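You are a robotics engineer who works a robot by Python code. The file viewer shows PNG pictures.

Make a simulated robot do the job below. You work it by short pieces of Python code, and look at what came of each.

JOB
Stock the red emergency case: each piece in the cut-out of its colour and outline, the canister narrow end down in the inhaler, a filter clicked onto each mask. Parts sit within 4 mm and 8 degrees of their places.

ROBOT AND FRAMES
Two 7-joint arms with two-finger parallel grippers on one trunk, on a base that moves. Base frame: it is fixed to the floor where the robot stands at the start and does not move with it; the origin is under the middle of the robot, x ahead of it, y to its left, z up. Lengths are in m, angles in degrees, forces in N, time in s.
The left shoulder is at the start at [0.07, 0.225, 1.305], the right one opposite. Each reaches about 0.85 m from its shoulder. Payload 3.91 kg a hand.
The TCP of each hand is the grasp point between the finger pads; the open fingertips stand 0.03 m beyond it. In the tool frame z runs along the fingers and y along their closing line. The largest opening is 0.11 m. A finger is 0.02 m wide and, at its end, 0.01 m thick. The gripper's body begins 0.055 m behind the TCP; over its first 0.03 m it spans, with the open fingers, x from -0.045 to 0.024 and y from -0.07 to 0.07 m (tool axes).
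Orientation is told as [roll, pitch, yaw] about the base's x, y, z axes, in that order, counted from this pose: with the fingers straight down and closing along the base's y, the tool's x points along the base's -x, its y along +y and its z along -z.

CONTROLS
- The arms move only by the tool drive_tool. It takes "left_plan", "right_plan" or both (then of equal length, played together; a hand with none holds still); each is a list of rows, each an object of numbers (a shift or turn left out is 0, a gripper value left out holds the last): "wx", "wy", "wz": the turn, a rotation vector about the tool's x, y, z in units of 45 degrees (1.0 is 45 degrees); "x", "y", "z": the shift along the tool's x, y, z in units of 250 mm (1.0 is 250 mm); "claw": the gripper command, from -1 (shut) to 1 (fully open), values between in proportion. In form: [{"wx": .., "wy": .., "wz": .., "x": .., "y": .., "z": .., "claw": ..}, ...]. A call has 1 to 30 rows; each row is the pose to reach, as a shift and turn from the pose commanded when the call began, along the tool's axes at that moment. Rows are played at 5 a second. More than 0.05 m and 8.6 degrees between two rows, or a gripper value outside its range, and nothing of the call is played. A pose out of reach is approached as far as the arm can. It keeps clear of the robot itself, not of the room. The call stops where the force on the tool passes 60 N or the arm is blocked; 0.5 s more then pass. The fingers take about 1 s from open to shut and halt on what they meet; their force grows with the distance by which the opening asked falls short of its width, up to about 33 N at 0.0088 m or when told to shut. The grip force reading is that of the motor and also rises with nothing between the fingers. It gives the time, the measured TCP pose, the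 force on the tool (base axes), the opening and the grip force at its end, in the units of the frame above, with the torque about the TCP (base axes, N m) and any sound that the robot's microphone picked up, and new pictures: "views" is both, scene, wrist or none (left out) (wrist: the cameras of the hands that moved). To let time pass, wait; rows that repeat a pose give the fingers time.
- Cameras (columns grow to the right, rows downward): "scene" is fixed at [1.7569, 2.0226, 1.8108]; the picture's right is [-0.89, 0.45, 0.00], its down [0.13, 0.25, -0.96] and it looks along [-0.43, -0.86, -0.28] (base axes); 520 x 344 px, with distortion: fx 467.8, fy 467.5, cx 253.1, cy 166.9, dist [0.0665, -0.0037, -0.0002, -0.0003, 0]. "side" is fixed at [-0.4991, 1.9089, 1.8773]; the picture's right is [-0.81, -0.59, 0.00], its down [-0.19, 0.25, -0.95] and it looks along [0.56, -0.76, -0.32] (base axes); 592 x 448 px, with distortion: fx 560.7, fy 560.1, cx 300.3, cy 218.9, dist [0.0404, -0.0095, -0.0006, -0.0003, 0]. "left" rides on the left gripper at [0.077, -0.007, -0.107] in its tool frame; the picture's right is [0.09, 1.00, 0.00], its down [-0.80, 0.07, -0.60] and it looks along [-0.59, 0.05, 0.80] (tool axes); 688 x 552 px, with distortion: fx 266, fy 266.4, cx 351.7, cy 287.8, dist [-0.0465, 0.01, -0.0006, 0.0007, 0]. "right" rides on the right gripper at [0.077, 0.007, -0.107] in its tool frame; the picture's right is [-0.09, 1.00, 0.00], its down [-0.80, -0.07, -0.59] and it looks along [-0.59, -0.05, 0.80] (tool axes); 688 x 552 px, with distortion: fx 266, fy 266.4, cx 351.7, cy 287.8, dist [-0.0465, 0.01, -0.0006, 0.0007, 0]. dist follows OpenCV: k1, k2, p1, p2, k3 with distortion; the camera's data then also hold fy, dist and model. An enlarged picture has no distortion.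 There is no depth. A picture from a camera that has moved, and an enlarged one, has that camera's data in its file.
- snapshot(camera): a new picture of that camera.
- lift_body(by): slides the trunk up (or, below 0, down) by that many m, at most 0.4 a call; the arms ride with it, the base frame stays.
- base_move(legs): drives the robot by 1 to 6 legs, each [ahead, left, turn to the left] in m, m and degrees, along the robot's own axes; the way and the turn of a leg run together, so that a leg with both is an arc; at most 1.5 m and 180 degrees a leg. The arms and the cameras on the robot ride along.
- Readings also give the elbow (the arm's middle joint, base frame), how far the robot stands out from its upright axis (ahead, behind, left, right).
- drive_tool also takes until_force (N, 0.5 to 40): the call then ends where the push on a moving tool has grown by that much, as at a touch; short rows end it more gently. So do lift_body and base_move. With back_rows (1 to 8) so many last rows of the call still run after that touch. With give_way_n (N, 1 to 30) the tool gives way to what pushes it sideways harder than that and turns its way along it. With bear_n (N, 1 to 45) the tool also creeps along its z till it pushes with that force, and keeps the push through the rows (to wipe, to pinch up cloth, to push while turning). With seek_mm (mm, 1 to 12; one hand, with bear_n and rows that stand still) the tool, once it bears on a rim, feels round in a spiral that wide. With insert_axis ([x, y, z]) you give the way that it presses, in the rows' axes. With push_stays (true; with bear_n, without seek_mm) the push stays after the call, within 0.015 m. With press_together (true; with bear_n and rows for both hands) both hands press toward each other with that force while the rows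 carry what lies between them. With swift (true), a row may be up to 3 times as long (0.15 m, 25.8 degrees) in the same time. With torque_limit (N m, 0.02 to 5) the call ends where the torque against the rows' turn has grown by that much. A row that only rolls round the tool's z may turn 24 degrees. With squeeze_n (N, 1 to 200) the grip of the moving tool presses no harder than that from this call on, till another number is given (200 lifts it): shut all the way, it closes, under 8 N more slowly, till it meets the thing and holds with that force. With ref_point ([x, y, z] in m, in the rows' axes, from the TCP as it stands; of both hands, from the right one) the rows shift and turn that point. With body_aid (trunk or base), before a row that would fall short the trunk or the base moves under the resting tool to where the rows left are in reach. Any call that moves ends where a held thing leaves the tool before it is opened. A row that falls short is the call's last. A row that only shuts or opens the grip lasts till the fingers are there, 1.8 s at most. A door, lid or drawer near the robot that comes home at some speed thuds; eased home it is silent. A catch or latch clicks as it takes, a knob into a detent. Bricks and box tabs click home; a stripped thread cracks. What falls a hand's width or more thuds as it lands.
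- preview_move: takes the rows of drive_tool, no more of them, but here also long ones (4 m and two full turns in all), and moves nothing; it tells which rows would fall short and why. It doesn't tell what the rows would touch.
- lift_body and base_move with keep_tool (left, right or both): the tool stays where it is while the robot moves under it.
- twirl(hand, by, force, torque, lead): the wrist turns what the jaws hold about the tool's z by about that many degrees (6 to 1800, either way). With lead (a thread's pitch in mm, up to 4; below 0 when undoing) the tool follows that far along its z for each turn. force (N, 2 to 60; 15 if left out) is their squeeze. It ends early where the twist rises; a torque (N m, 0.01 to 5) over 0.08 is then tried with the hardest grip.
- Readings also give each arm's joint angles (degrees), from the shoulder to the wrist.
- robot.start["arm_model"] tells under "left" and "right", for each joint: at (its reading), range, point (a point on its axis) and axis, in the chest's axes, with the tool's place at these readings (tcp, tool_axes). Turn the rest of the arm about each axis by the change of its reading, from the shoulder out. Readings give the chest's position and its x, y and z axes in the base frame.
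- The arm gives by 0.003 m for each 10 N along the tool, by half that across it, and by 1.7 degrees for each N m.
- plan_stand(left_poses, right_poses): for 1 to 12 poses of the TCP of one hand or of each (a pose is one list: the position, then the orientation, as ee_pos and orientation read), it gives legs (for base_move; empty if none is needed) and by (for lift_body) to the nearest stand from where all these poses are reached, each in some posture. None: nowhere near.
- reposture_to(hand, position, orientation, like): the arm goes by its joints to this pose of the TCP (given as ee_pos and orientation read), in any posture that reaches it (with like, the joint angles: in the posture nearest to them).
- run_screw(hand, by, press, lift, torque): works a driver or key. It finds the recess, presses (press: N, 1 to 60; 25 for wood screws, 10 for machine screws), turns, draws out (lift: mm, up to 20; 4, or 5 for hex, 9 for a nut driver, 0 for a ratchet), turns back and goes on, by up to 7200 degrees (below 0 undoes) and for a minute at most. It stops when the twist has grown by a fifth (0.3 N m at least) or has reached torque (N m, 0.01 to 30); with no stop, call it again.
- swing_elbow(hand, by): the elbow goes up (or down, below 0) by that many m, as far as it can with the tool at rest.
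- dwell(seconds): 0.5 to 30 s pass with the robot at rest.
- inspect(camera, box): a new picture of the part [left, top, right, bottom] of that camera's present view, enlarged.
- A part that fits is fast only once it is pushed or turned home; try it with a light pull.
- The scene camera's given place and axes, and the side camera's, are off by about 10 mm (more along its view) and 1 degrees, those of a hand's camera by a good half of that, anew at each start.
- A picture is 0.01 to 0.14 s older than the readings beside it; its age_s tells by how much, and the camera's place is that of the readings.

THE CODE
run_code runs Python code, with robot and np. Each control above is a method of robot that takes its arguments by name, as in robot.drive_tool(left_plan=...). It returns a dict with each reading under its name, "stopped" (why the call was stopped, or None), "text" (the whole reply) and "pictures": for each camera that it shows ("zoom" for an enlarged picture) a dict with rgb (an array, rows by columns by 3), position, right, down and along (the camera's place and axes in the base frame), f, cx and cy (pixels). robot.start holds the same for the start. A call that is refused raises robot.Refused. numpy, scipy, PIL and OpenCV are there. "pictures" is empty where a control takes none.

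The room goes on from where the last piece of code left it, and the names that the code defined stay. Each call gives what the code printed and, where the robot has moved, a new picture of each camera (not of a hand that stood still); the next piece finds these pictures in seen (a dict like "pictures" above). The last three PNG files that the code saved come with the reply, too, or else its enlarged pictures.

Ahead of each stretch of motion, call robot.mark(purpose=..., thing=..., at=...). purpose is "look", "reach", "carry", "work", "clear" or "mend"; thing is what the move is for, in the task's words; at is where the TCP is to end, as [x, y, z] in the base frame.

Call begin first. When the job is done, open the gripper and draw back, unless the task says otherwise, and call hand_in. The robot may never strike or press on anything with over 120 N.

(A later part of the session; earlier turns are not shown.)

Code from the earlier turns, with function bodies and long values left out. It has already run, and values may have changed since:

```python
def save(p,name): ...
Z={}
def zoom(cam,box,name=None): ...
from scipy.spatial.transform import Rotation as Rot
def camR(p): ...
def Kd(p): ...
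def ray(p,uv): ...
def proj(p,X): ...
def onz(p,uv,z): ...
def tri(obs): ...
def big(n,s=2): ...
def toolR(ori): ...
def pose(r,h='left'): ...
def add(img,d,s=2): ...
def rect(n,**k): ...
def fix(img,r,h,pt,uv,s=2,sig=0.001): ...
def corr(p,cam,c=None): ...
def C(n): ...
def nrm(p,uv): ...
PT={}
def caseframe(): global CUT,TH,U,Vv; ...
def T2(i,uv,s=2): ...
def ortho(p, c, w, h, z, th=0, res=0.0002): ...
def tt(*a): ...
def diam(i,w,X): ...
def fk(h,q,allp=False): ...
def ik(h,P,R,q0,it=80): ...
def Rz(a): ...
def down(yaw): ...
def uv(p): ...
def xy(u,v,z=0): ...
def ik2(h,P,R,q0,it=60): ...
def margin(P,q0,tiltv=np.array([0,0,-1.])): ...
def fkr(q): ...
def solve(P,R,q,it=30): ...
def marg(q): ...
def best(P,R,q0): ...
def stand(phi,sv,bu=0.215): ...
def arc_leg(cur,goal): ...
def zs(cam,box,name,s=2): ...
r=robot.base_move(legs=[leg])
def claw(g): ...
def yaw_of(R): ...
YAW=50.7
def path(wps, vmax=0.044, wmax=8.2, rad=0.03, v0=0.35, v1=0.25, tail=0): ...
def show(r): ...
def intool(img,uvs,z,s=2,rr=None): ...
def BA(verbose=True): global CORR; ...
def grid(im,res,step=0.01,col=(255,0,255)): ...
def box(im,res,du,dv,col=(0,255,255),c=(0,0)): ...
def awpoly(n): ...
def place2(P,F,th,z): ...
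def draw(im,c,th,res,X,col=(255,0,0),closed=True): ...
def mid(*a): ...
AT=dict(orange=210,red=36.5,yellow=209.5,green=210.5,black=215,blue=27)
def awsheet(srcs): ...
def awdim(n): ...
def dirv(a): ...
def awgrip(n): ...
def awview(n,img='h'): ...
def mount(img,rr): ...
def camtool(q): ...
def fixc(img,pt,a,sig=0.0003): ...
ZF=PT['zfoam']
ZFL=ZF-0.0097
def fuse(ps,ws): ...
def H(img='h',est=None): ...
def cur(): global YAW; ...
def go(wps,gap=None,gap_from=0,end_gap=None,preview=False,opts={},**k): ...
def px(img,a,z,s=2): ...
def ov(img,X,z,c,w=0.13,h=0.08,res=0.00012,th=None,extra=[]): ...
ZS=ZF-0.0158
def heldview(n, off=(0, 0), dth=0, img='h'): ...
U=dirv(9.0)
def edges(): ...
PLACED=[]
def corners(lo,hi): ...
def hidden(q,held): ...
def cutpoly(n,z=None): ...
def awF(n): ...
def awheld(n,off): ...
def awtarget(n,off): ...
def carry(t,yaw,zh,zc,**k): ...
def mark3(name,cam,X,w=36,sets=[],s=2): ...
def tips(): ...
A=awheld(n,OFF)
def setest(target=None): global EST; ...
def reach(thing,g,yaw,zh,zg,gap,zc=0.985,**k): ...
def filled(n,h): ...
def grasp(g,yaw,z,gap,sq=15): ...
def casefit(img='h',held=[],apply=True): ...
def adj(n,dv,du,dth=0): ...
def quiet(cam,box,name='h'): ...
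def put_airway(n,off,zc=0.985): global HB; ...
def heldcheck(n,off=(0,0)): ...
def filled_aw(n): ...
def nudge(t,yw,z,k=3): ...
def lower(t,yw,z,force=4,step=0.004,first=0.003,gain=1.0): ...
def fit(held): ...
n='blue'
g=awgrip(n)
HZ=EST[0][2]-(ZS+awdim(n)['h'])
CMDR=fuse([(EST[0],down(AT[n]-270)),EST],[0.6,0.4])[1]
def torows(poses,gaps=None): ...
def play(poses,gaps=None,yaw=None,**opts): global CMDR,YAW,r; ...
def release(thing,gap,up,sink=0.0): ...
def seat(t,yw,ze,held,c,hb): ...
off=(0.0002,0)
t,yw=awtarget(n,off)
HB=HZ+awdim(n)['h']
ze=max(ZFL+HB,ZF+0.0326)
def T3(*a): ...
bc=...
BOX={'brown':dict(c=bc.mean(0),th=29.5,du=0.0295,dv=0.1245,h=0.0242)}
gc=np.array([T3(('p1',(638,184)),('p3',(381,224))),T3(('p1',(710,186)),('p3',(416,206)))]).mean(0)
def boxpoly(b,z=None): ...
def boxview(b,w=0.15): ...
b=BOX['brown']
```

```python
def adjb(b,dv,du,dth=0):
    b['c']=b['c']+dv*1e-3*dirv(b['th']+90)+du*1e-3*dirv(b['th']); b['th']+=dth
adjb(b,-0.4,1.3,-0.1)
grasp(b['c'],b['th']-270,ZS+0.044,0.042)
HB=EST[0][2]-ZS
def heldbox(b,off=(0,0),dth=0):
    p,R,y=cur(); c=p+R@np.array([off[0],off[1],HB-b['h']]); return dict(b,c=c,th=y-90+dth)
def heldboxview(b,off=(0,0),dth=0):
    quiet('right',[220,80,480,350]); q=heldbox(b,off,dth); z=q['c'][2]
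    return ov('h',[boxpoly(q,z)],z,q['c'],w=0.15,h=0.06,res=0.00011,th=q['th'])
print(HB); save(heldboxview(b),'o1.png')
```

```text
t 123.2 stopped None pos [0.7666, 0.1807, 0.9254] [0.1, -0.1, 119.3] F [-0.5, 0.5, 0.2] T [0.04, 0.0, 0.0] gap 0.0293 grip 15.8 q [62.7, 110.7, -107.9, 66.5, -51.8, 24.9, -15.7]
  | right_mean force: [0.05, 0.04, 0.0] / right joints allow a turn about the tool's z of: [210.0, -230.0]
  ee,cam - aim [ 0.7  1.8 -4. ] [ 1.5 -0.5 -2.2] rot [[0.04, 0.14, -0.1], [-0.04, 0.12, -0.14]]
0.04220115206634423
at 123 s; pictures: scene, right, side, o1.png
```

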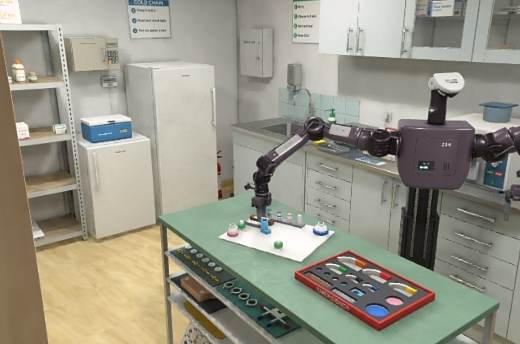

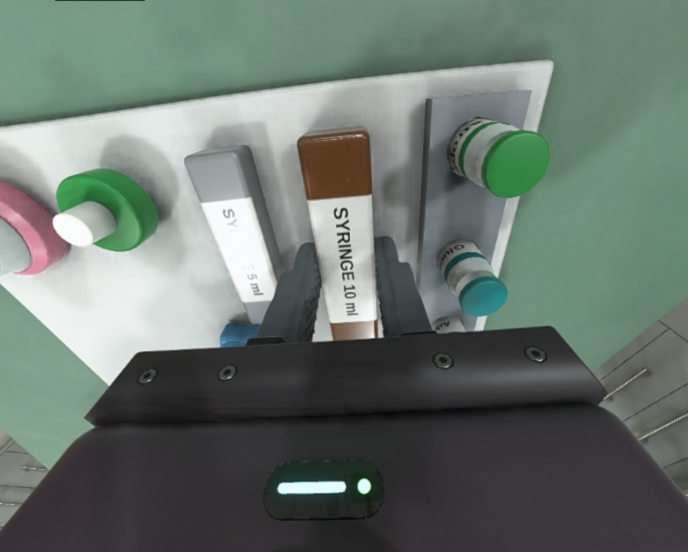

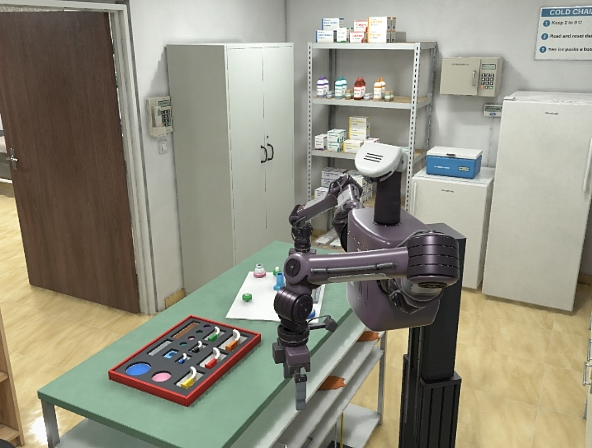

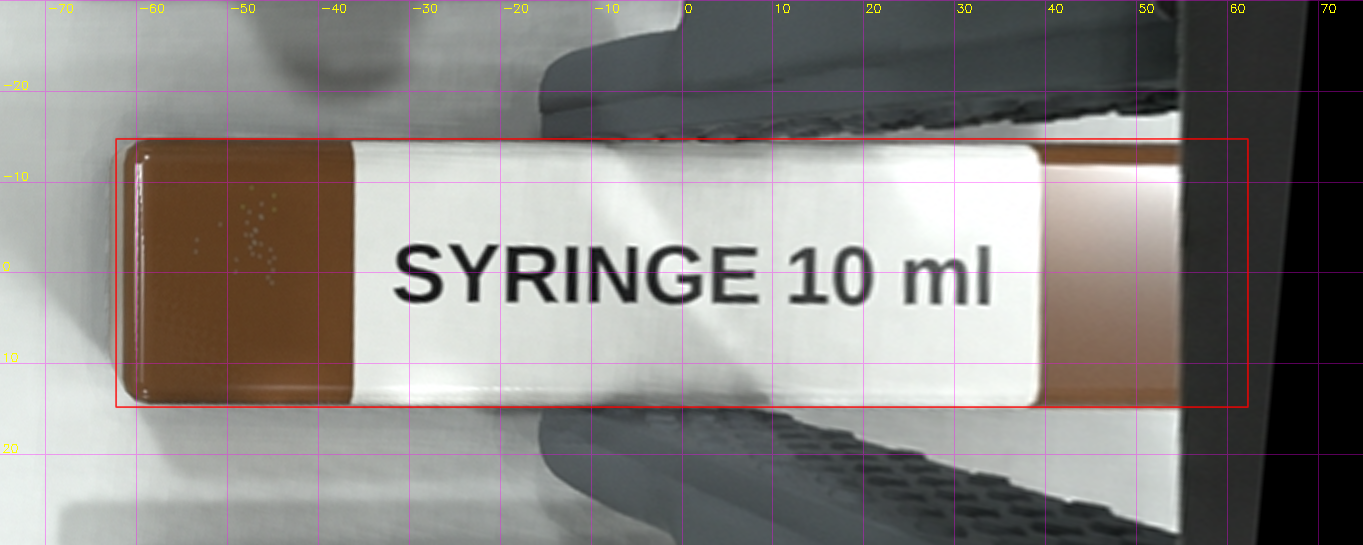

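```python
def heldpts(b,off,dth=0):
    q=heldbox(b,off,dth); z=q['c'][2]; return np.vstack([boxpoly(q,z),boxpoly(q,z-b['h'])])
BIAS=np.array([-0.0012,0.0008,0])   # the map lies this way off the readings over the case
off=(-0.00125,0); dth=-0.2; yw=-261-dth; t=CUT['brown']['c']-down(yw)@np.array([off[0],off[1],0]); ze=max(ZFL+HB,ZF+0.0326)
robot.mark(purpose='carry',thing='brown syringe box',at=[float(t[0]),float(t[1]),float(ze)])
carry(t+BIAS,yw,ZF+0.007+HB,1.005,v0=0.3,v1=0.22)
assert r['right_finger_gap']>0.02
save(heldboxview(b,off,dth),'o1.png')
seat(t,yw,ze,lambda:heldpts(b,off,dth),CUT['brown']['c'],HB)
```

```text
t 128.9 stopped None pos [0.8395, 0.7599, 0.9516] [0.1, 0.1, 99.3] F [-0.2, -0.5, 0.0] T [0.0, -0.01, 0.03] gap 0.0292 grip 16.2 q [91.9, 41.2, -118.0, 48.0, -70.3, 18.7, 51.2]
  | right joints allow a turn about the tool's z of: [130.0, -240.0]
  ee,cam - aim [-2.9  2.7  1.2] [-1.9  0.2  1.7] rot [[-0.11, 0.08, 0.1], [0.0, 0.25, 0.07]]
casefit n 127 shift mm [-1.15 -0.42  0.14] rot [ 0.01 -0.01 -0.09] bias 0.06 mad 0.1
err [ 3.8 -1.1] over foam 8.1
t 129.8 stopped None pos [0.8433, 0.7574, 0.9461] [0.1, 0.1, 99.3] F [-0.8, -0.6, -0.8] T [-0.01, -0.02, 0.0] gap 0.0292 grip 16.3 q [91.1, 40.6, -118.3, 46.2, -69.8, 19.4, 50.3]
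  | right joints allow a turn about the tool's z of: [140.0, -240.0]
  ee,cam - aim [ 0.3  0.9 -0.3] [0.9 0.1 0.4] rot [[-0.11, 0.08, 0.1], [0.01, 0.25, -0.11]]
casefit n 112 shift mm [ 0.36 -1.47  0.48] rot [-0.   -0.01  0.01] bias 0.03 mad 0.1
err [-0.2  1. ]
t 131.3 stopped None pos [0.8448, 0.7575, 0.934] [0.1, 0.1, 99.4] F [-0.3, -0.7, -0.1] T [0.0, 0.07, 0.11] gap 0.0292 grip 15.8 q [89.3, 39.5, -118.4, 44.1, -68.6, 20.0, 49.9]
  | right joints allow a turn about the tool's z of: [140.0, -240.0]
  ee,cam - aim [ 1.2  1.4 -0.1] [1.2 1.2 0.5] rot [[-0.11, 0.08, 0.2], [-0.07, 0.22, 0.06]]
casefit n 92 shift mm [ 0.42 -1.24  0.7 ] rot [-0.01  0.   -0.04] bias -0.02 mad 0.13
err [-1.2  0.6] bottom over floor 1.3 tips over foam 3.8
at 131 s; pictures: scene, right, side, o1.png, h.png
```

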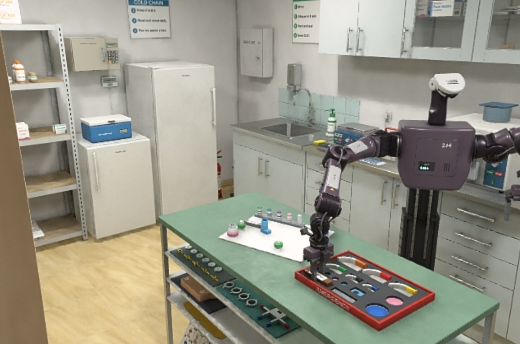

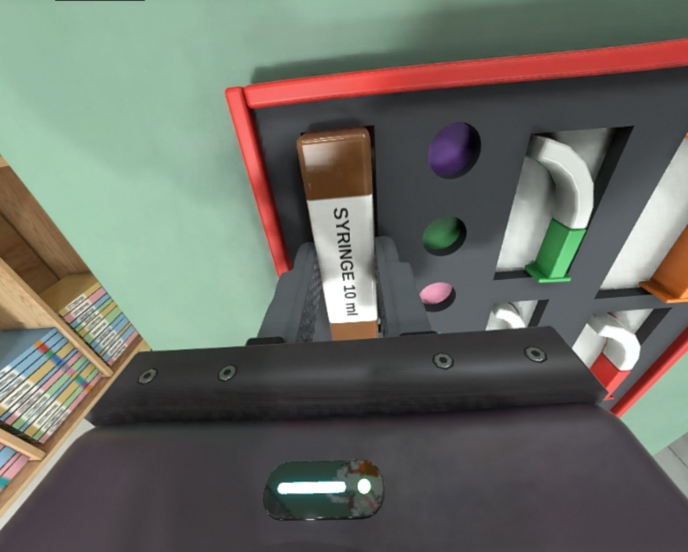

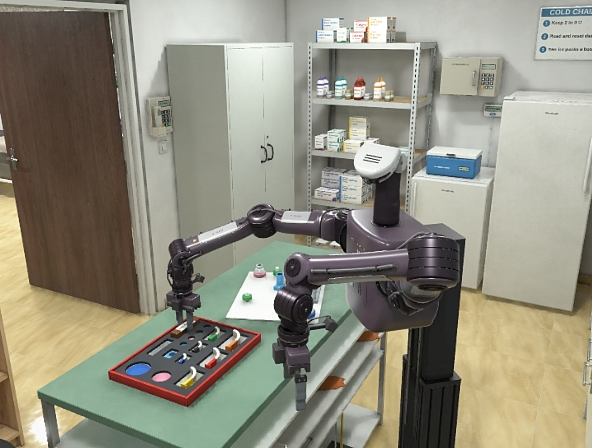

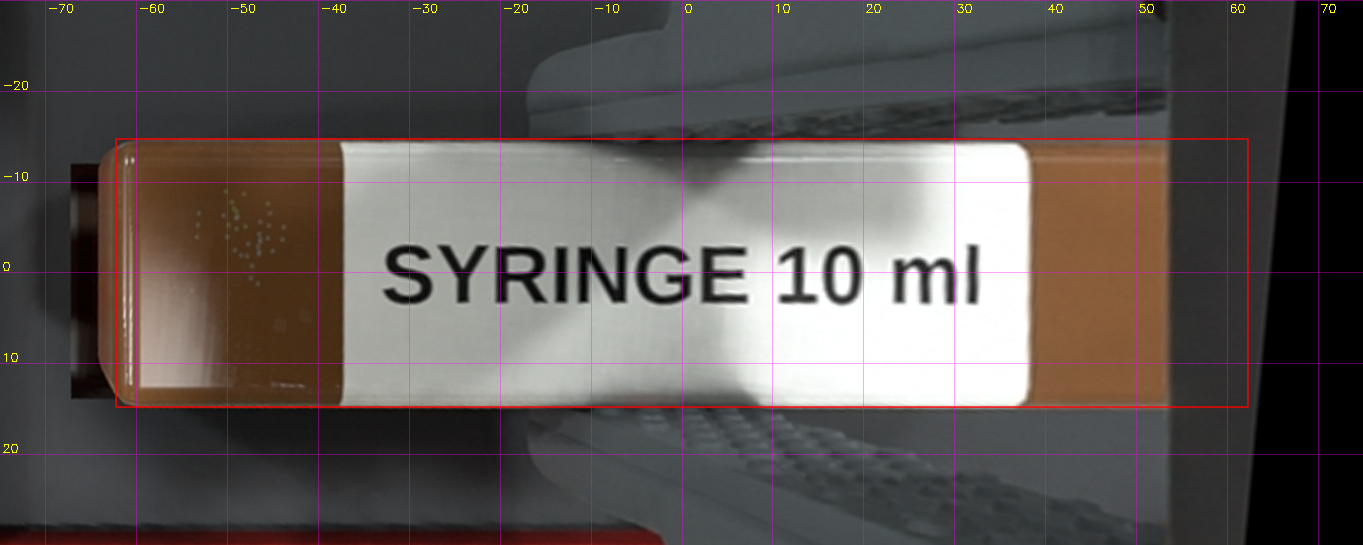

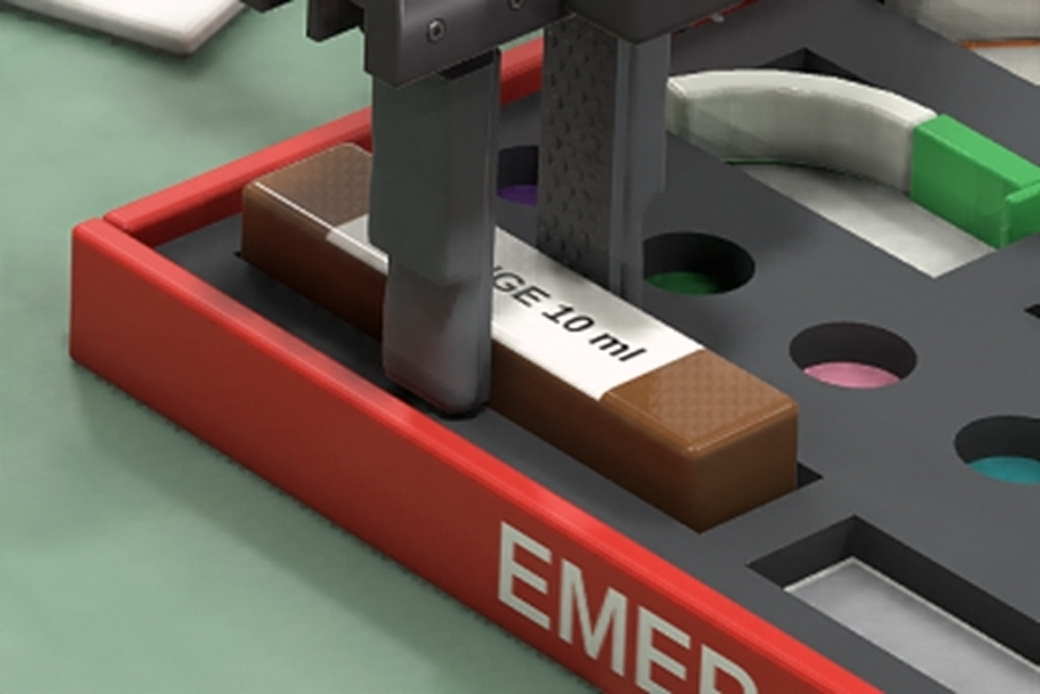

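```python
release('brown syringe box',0.0365,0.04,sink=0.0007); PLACED.append(np.vstack([cutpoly('brown'),cutpoly('brown',ZFL+0.025)]))
mark3('s','scene',CUT['brown']['c'],w=56)
def circ(c,rad,z=None): return np.array([np.array([c[0],c[1],c[2] if z is None else z])+rad*dirv(a) for a in range(0,360,10)])
VY=-250
def vialview(c,rads=(0.0103,),w=0.06):
    return ov('h',[circ(c,a) for a in rads],c[2],c,w=w,h=w,res=w/800,th=cur()[2]-90)
n='teal'; c=PT['v'+n].copy(); print(c)
reach('teal vial',c,VY,0.985,0.935,0.036,zc=1.0)
quiet('right',[270,140,430,330]); save(vialview(c),'o1.png')
```

```text
t 133.5 stopped None pos [0.843, 0.7586, 0.973] [-0.2, 0.0, 99.3] F [0.0, -0.3, 0.3] T [0.0, 0.02, 0.0] gap 0.0362 grip 0.0 q [94.2, 42.1, -117.2, 48.7, -72.9, 18.0, 50.0]
  | right joints allow a turn about the tool's z of: [130.0, -230.0]
  ee,cam - aim [-1.8  2.9 -1.2] [-0.4  0.5 -1.9] rot [[0.05, -0.23, 0.08], [0.02, -0.36, -0.04]]
[0.71   0.1542 0.9369]
t 138.1 stopped None pos [0.7103, 0.1554, 0.982] [-0.1, -0.2, 110.3] F [-0.1, 0.6, -0.3] T [-0.01, 0.02, -0.01] gap 0.0362 grip 0.0 q [63.5, 126.0, -101.7, 78.9, -59.1, 21.3, -12.5]
  | right joints allow a turn about the tool's z of: [200.0, -240.0]
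  ee,cam - aim [ 0.3  1.2 -1.5] [ 1.9 -1.3 -1.5] rot [[0.22, -0.02, 0.3], [0.12, -0.08, 0.2]]
at 138 s; pictures: scene, right, side, s.png, o1.png
```

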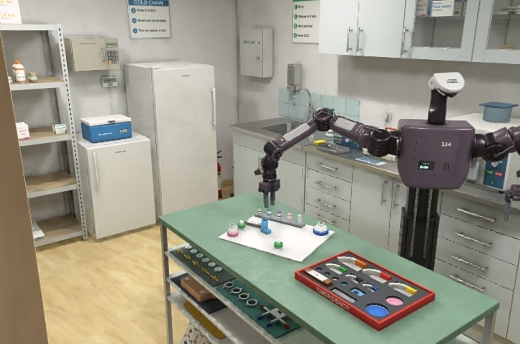

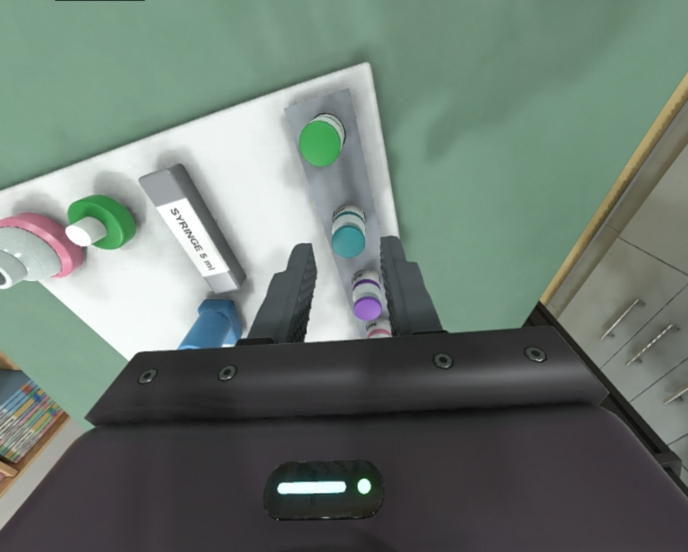

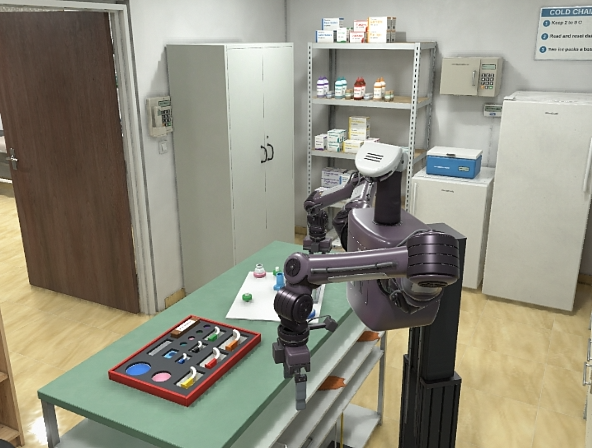

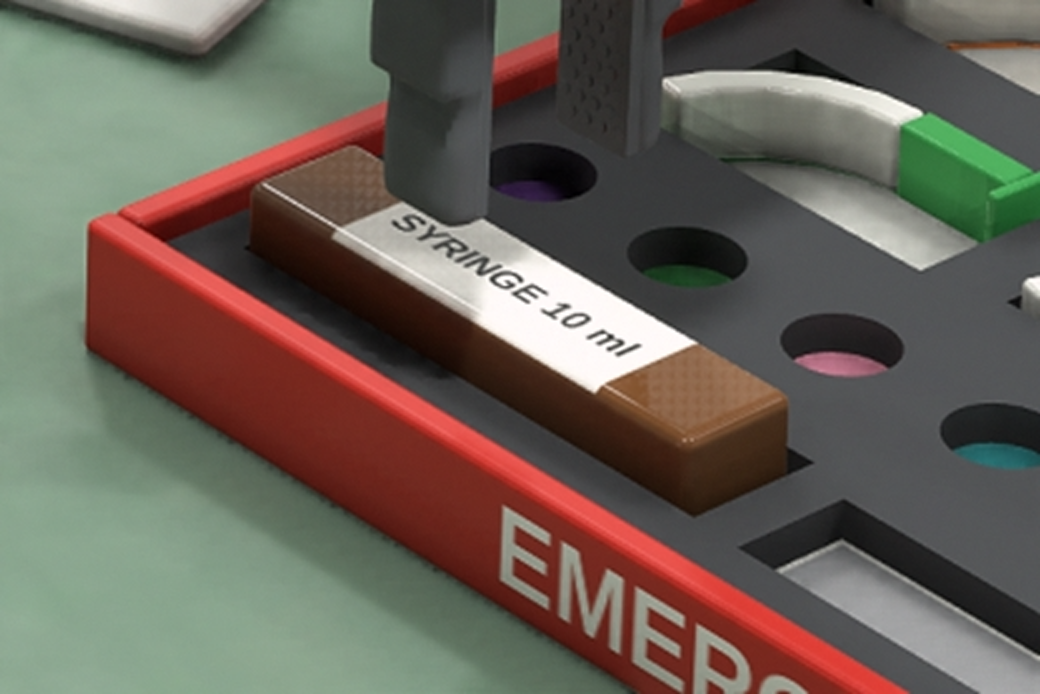

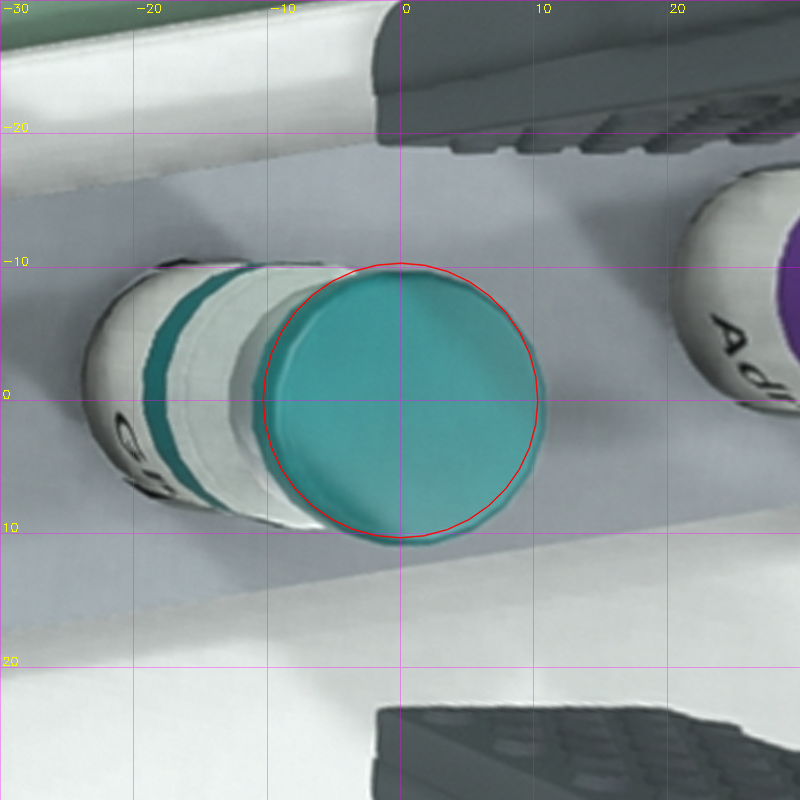

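```python
def adjc(c,dv,du):
    y=cur()[2]; return c+dv*1e-3*dirv(y)+du*1e-3*dirv(y-90)
c=adjc(c,0.7,0.6)
grasp(c,VY,0.9355,0.036,sq=12)
HB=EST[0][2]-ZS; HT=EST[0][2]-c[2]
def heldround(off,ht,rads,w=0.05):
    quiet('right',[270,190,430,370]); p,R,y=cur(); return vialview(p+R@np.array([off[0],off[1],ht]),rads,w)
print(HB,HT); save(heldround((0,0),HT,(0.0103,)),'o1.png'); save(Z['h'],'h.png')
```

```text
t 141.4 stopped None pos [0.7103, 0.1565, 0.9326] [0.1, 0.0, 110.1] F [0.8, 1.0, -0.5] T [0.04, 0.01, 0.02] gap 0.0211 grip 9.4 q [67.4, 121.5, -111.2, 76.0, -52.4, 20.5, -10.4]
  | right_mean force: [-0.08, 0.14, -0.03] / right joints allow a turn about the tool's z of: [200.0, -230.0]
  ee,cam - aim [-0.   1.4 -1.4] [ 0.2 -0.2 -0.8] rot [[-0.03, 0.09, 0.1], [-0.03, 0.19, 0.16]]
0.047994908770851885 -0.0020685643314791724
at 141 s; pictures: scene, right, side, o1.png, h.png
```

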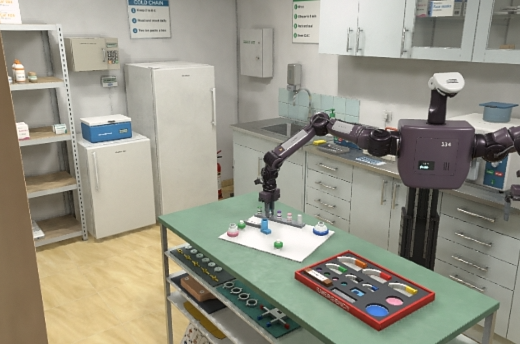

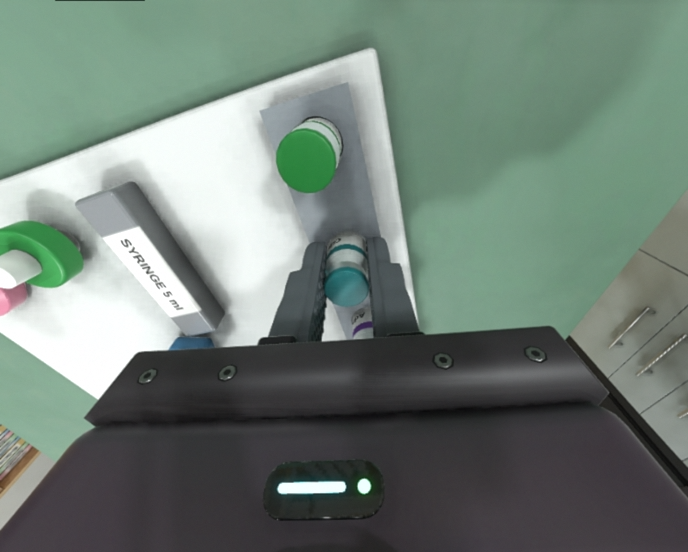

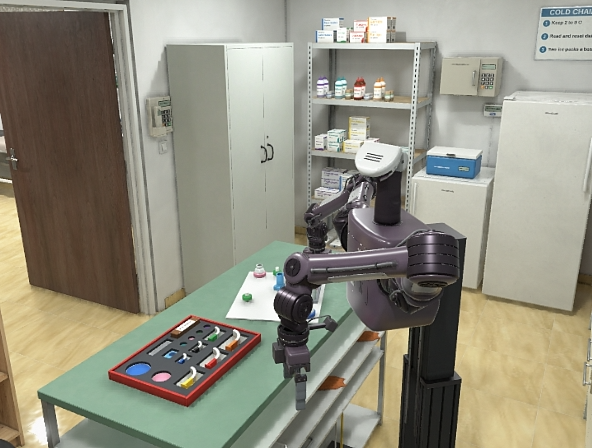

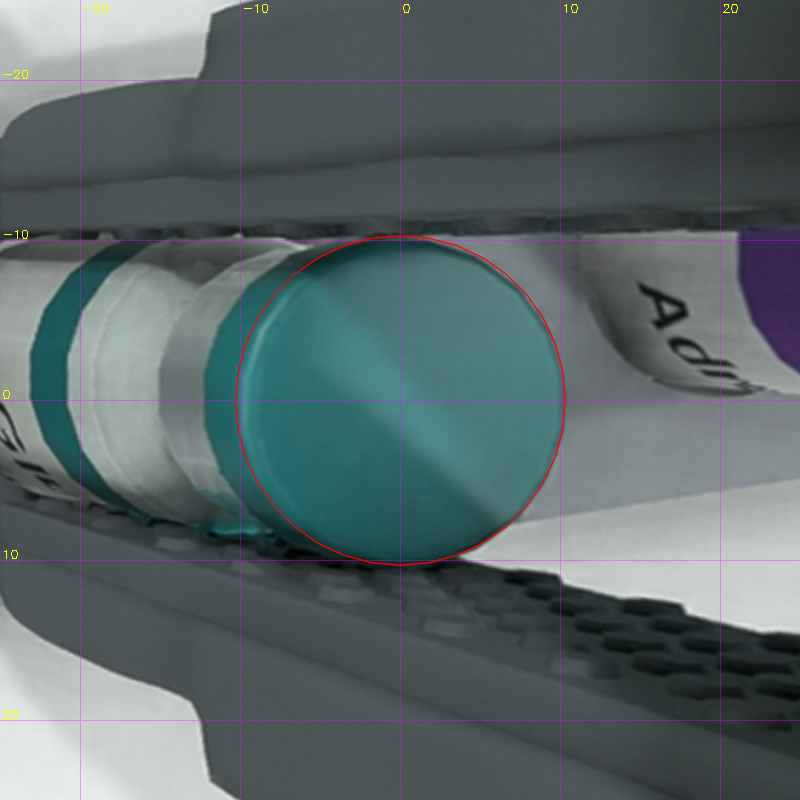

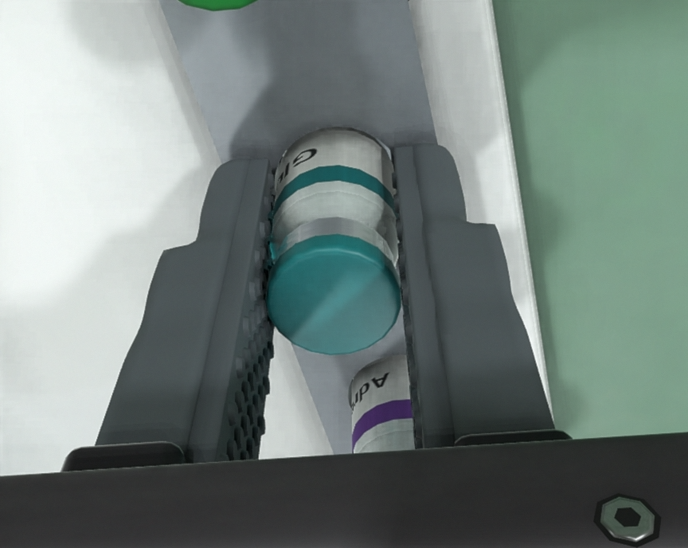

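```python
def heldcyl(off,rad,top,bot):
    p,R,y=cur(); return np.vstack([circ(p+R@np.array([off[0],off[1],z]),rad) for z in(top,bot)])
off=(0,0); t=PT['h_'+n].copy(); ze=ZFL+HB
robot.mark(purpose='carry',thing='teal vial',at=[float(t[0]),float(t[1]),float(ze)])
carry(t,VY,ZF+0.007+HB,1.008,v0=0.3,v1=0.22)
assert r['right_finger_gap']>0.018
ok=fit([heldcyl(off,0.011,HT,HB)]); print('err',((t-EST[0])[:2]*1e3).round(1),'over foam',round((EST[0][2]-HB-ZF)*1e3,1))
A=heldcyl(off,0.011,HT,HB)
for cam in('side','scene'): mark3('m_'+cam,cam,EST[0]-[0,0,0.035],w=36,sets=[A[:36],A[36:],circ(t,0.0124)])
```

```text
Traceback (most recent call last):
  File "code58", line 6, in <module>
    carry(t,VY,ZF+0.007+HB,1.008,v0=0.3,v1=0.22)
    ~~~~~^^^^^^^^^^^^^^^^^^^^^^^^^^^^^^^^^^^^^^^
  File "code34", line 60, in carry
    p,R,y=cur(); return go([(p[0],p[1],zc,y+0.04*(yaw-y)),(t[0],t[1],zc,yaw),(t[0],t[1],zh,yaw)],rad=k.pop('rad',0.03),**k)
                        ~~^^^^^^^^^^^^^^^^^^^^^^^^^^^^^^^^^^^^^^^^^^^^^^^^^^^^^^^^^^^^^^^^^^^^^^^^^^^^^^^^^^^^^^^^^^^^^^^^^
  File "code31", line 43, in go
    return play(poses,gaps,Q[-1,3],**opts)
  File "code52", line 19, in play
    if 'every row is in reach' not in pv['text']: raise RuntimeError(pv['text'])
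                                                  ^^^^^^^^^^^^^^^^^^^^^^^^^^^^^^
RuntimeError: right hand would fall short: row 19, 20, 21 (row 19: joint 1, 2 at its end (1 is at the shoulder); short by 0.028 m and 0.0 degrees; another posture of the arm reaches the last pose; with body_aid the robot looks for a place from which the rows are in reach)
at 141 s; pictures: scene, side
```

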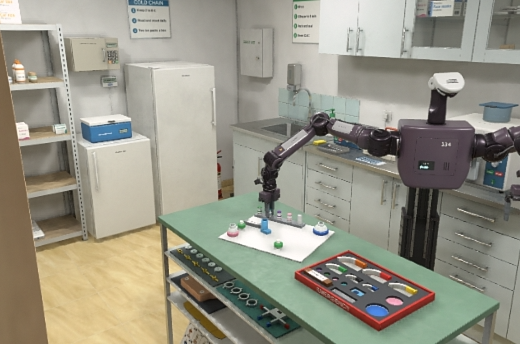

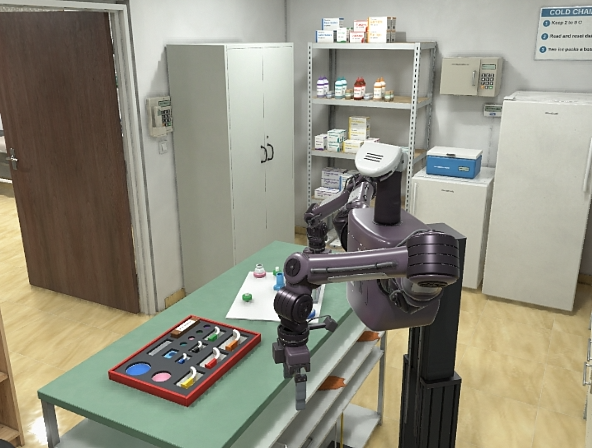

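```python
def okpath(wps,**k):
    poses,Q=path(wps,**k)
    if len(poses)>30: return None
    return 'every row is in reach' in robot.preview_move(right_plan=torows(poses))['text']
def cw(t,yaw,zh,z1,z2,bulge=0.0,f=0.3):
    p,R,y=cur(); d=np.array([t[0]-p[0],t[1]-p[1],0]); m=p+f*d+bulge*U
    return [(p[0],p[1],z1,y),(m[0],m[1],z2,y+f*(yaw-y)),(t[0],t[1],max(z2-0.005,zh+0.015),yaw),(t[0],t[1],zh,yaw)]
for z1,z2 in ((1.0,1.0),(0.998,0.99),(0.998,0.98)):
    print(z1,z2,[okpath(cw(t,VY,ZF+0.007+HB,z1,z2,bu),vmax=vm,v0=0.3,v1=0.22) for bu in(0,0.02) for vm in(0.044,0.035)])
```

```text
1.0 1.0 [True, True, True, True]
0.998 0.99 [True, True, True, True]
0.998 0.98 [True, True, True, True]
at 141 s; pictures: scene, side
```

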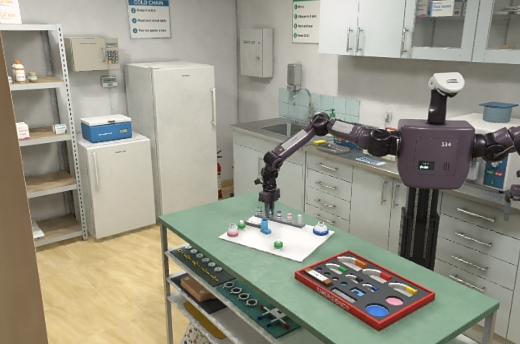

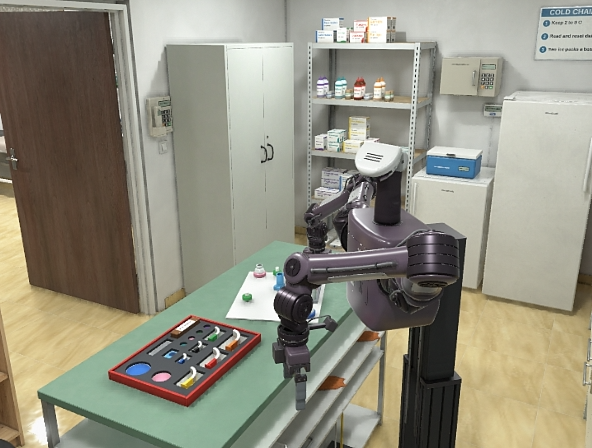

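```python
robot.mark(purpose='carry',thing='teal vial',at=[float(t[0]),float(t[1]),float(ze)])
go(cw(t,VY,ZF+0.007+HB,0.998,0.985,0.01),vmax=0.04,v0=0.3,v1=0.22,rad=0.025)
assert r['right_finger_gap']>0.018
ok=fit([heldcyl(off,0.011,HT,HB)]); print('err',((t-EST[0])[:2]*1e3).round(1),'over foam',round((EST[0][2]-HB-ZF)*1e3,1))
A=heldcyl(off,0.011,HT,HB)
for cam in('side','scene'): mark3('m_'+cam,cam,EST[0]-[0,0,0.035],w=36,sets=[A[:36],A[36:],circ(t,0.0124)])
```

```text
t 147.0 stopped None pos [0.7779, 0.8272, 0.9578] [-0.2, -0.3, 110.2] F [-0.4, 0.0, 0.2] T [0.02, 0.01, 0.02] gap 0.0211 grip 9.4 q [91.4, 36.6, -112.7, 55.1, -72.0, 13.1, 50.9]
  | right joints allow a turn about the tool's z of: [130.0, -240.0]
  ee,cam - aim [-1.   0.1  1.6] [-0.6 -1.2 -0.3] rot [[0.35, -0.08, 0.2], [0.2, -0.08, 0.21]]
casefit n 211 shift mm [ 1.36 -1.85  0.88] rot [ 0.   -0.12  0.02] bias 0.11 mad 0.14
err [-0.9  2.3] over foam 8.2
at 147 s; pictures: scene, right, side, m_side.png, m_scene.png
```

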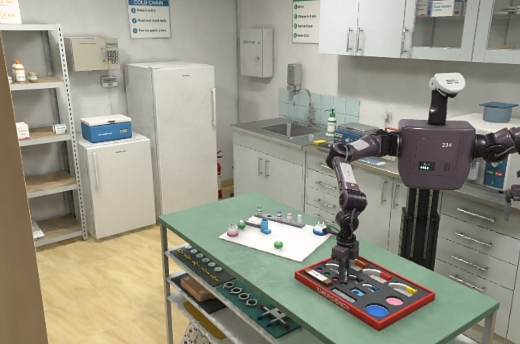

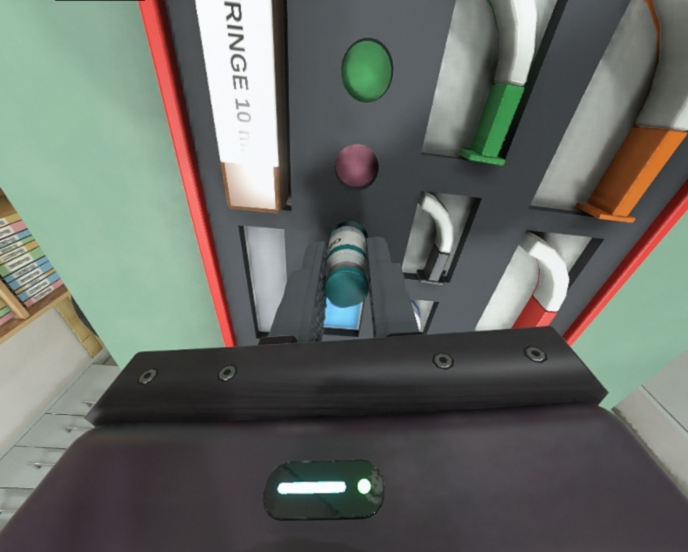

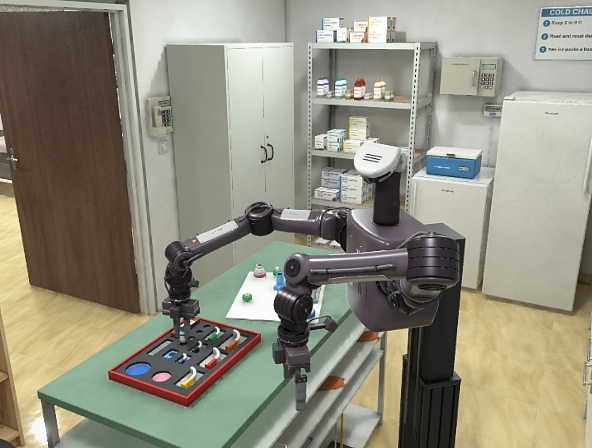

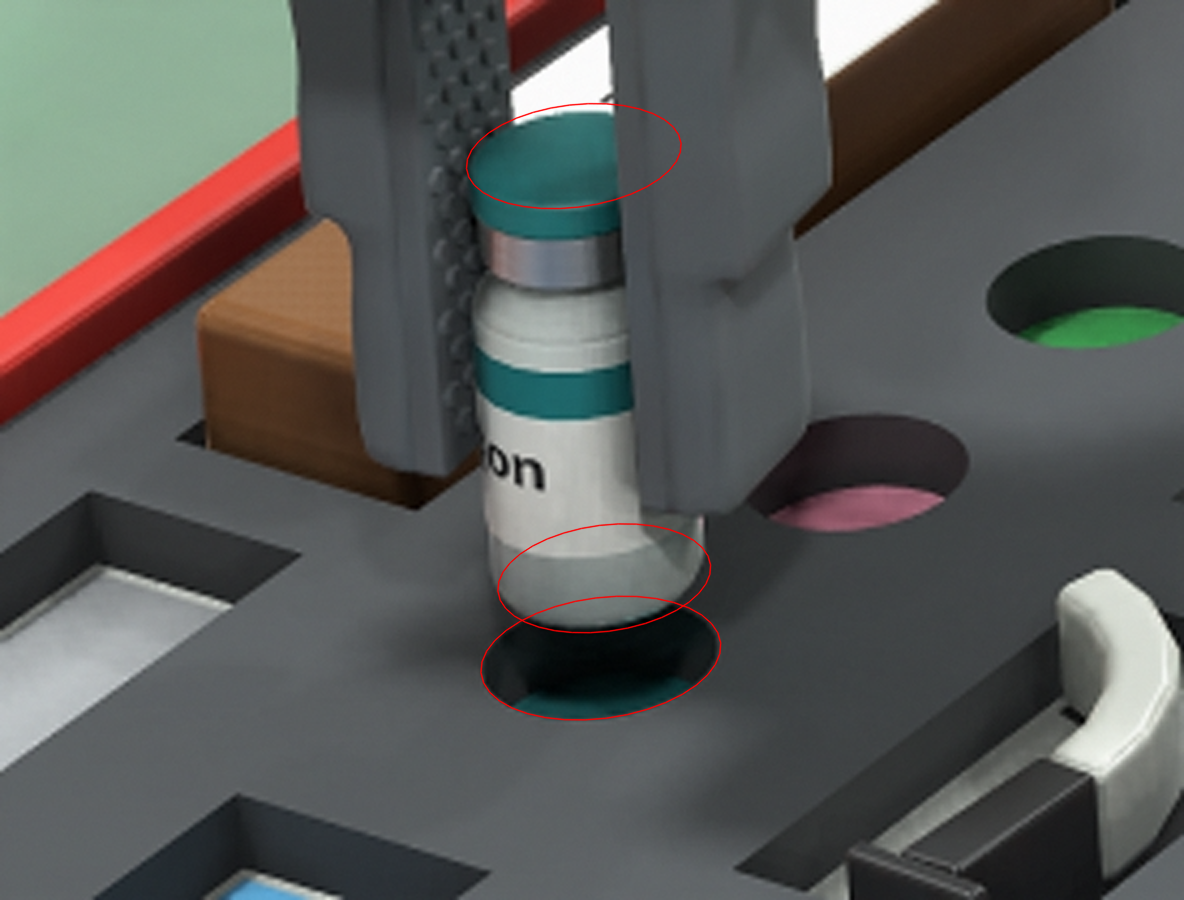

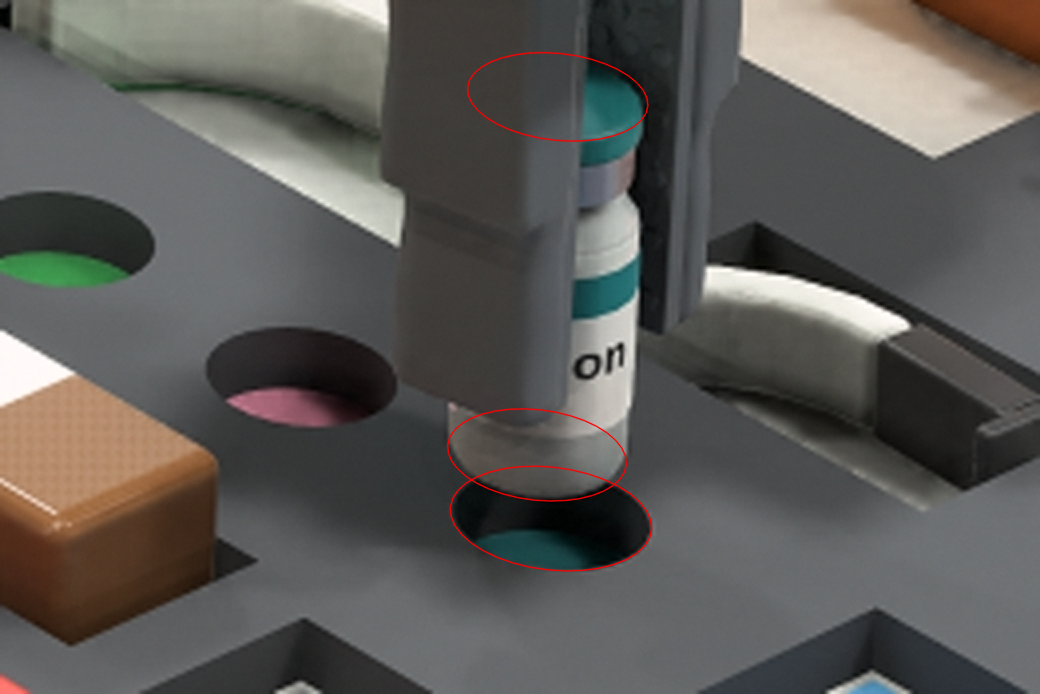

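```python
lower(t,VY,ze+0.0003,first=0.004,gain=0.72)
fit([heldcyl(off,0.011,HT,HB)]); print('err',((t-EST[0])[:2]*1e3).round(1),'bottom over floor',round((EST[0][2]-HB-ZFL)*1e3,1))
mark3('h','side',t+[0,0,0.015],w=40)
```

```text
t 148.6 stopped None pos [0.7784, 0.8308, 0.9391] [-0.1, -0.2, 110.2] F [-0.1, 0.0, -0.3] T [0.01, 0.0, -0.02] gap 0.0211 grip 9.7 q [89.3, 35.1, -112.8, 52.8, -70.4, 13.2, 50.5]
  | right joints allow a turn about the tool's z of: [130.0, -240.0]
  ee,cam - aim [-0.7  4.4 -0.7] [-0.3  2.4  0.3] rot [[0.22, -0.03, 0.2], [0.06, -0.06, 0.15]]
casefit n 164 shift mm [ 0.58 -0.67  0.57] rot [-0.   -0.02  0.08] bias 0.03 mad 0.14
err [-0.5 -0.7] bottom over floor 0.8
at 149 s; pictures: scene, right, side, h.png
```

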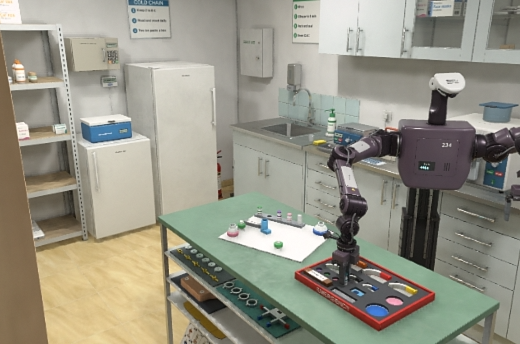

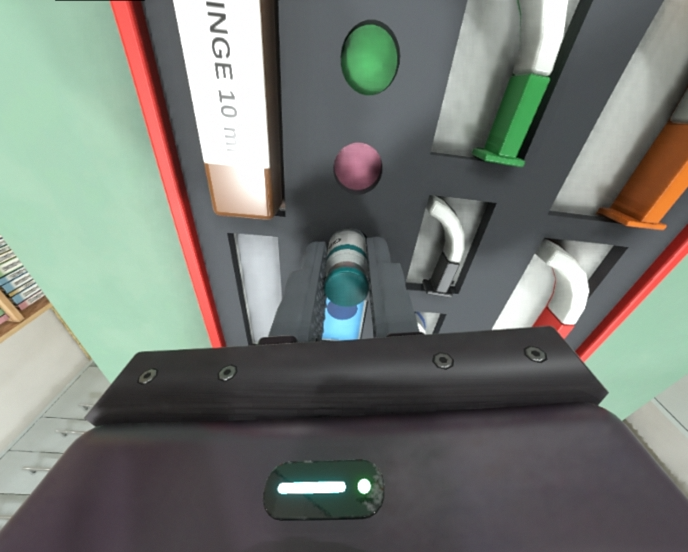

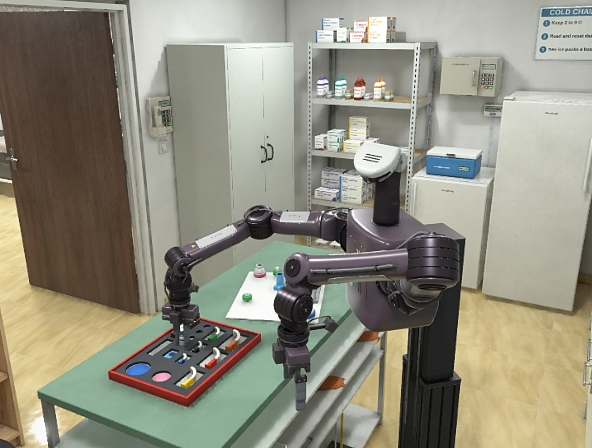

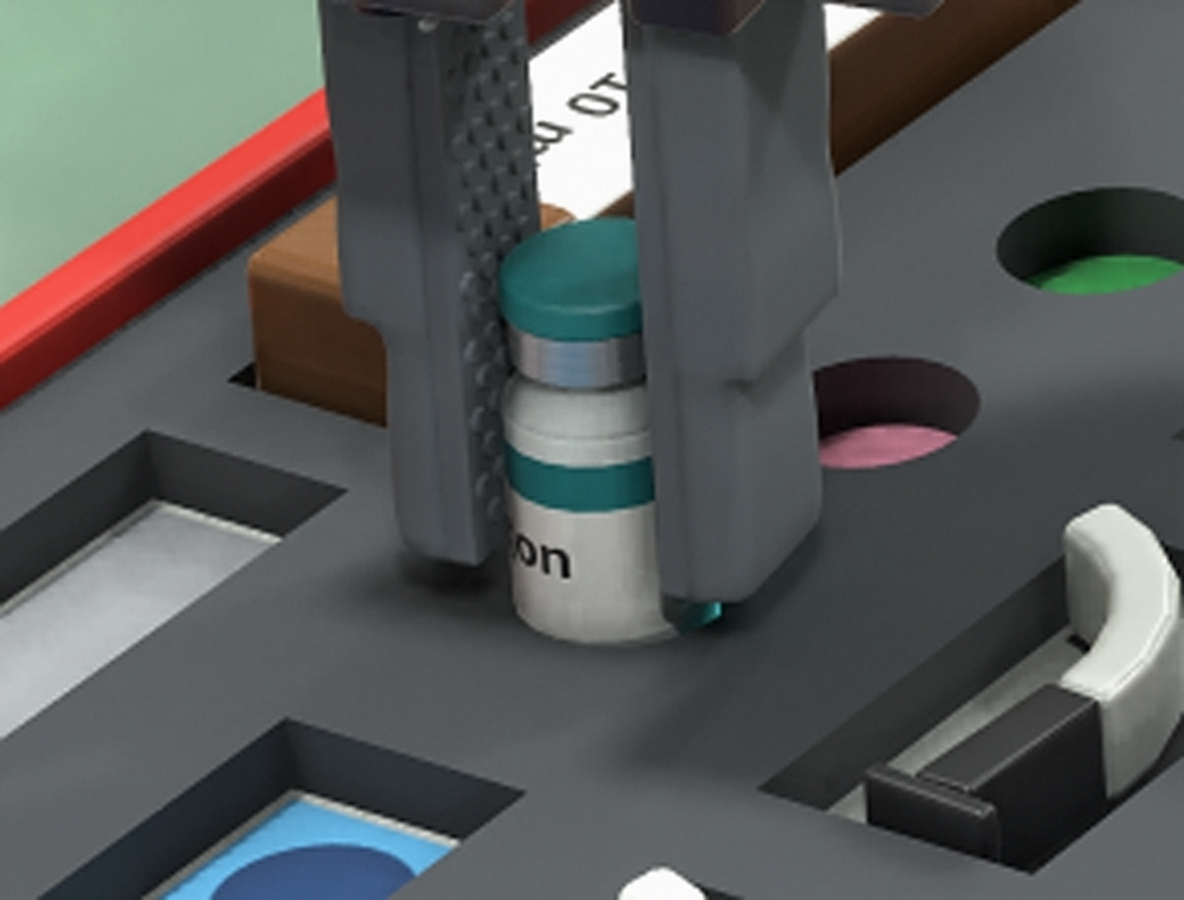

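```python
def soft(t,th=0.0006):
    p=EST[0]; e=np.array([t[0]-p[0],t[1]-p[1],0]); return p+np.sign(e)*np.maximum(abs(e)*0.3,abs(e)-th)
def filled_c(c,rad,h): PLACED.append(np.vstack([circ(c,rad,ZF),circ(c,rad,ZFL+h)]))
def reach2(thing,g,yaw,zh,zg,gap,z1,z2,bulge=0.01,**k):
    robot.mark(purpose='reach',thing=thing,at=[float(g[0]),float(g[1]),float(zg)])
    p,R,y=cur(); d=np.array([g[0]-p[0],g[1]-p[1],0]); a=p+0.5*d+bulge*U; b=p+0.8*d+0.5*bulge*U
    w=[(a[0],a[1],z1,y+0.5*(yaw-y)),(b[0],b[1],z2,y+0.8*(yaw-y))]
    if z2-zh>0.006: w.append((p[0]+0.97*d[0],p[1]+0.97*d[1],z2,yaw))
    return go(w+[(g[0],g[1],zh,yaw)],gap=gap,opts=dict(squeeze_n=200),**k)
release('teal vial',0.033,0.048,sink=0.0005); filled_c(t,0.012,0.05)
mark3('s','side',t+[0,0,0.015],w=44)
n='pink'; c=PT['v'+n].copy()
reach2('pink vial',c,VY,0.985,0.935,0.036,0.987,0.99)
quiet('right',[270,140,430,330]); save(vialview(c),'o1.png')
```

```text
t 150.9 stopped None pos [0.778, 0.8289, 0.9877] [-0.1, -0.2, 109.6] F [-0.1, 0.0, -0.1] T [-0.02, 0.0, 0.0] gap 0.0332 grip 0.0 q [94.3, 37.2, -111.1, 56.1, -75.9, 13.0, 51.0]
  | right joints allow a turn about the tool's z of: [120.0, -240.0]
  ee,cam - aim [-1.4  1.1 -0.1] [ 0.6 -0.  -0. ] rot [[0.2, -0.02, -0.43], [0.2, -0.04, -0.24]]
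t 155.2 stopped None pos [0.6539, 0.2529, 0.9848] [0.0, -0.3, 109.6] F [0.0, 0.1, -0.3] T [-0.03, -0.02, 0.02] gap 0.036 grip 0.1 q [69.9, 136.4, -98.9, 106.1, -64.0, 7.9, 1.2]
  | right joints allow a turn about the tool's z of: [170.0, -220.0]
  ee,cam - aim [-1.2  1.1  1.3] [-0.5  0.4 -0.4] rot [[0.28, 0.1, -0.4], [0.23, 0.13, -0.25]]
at 155 s; pictures: scene, right, side, s.png, o1.png
```

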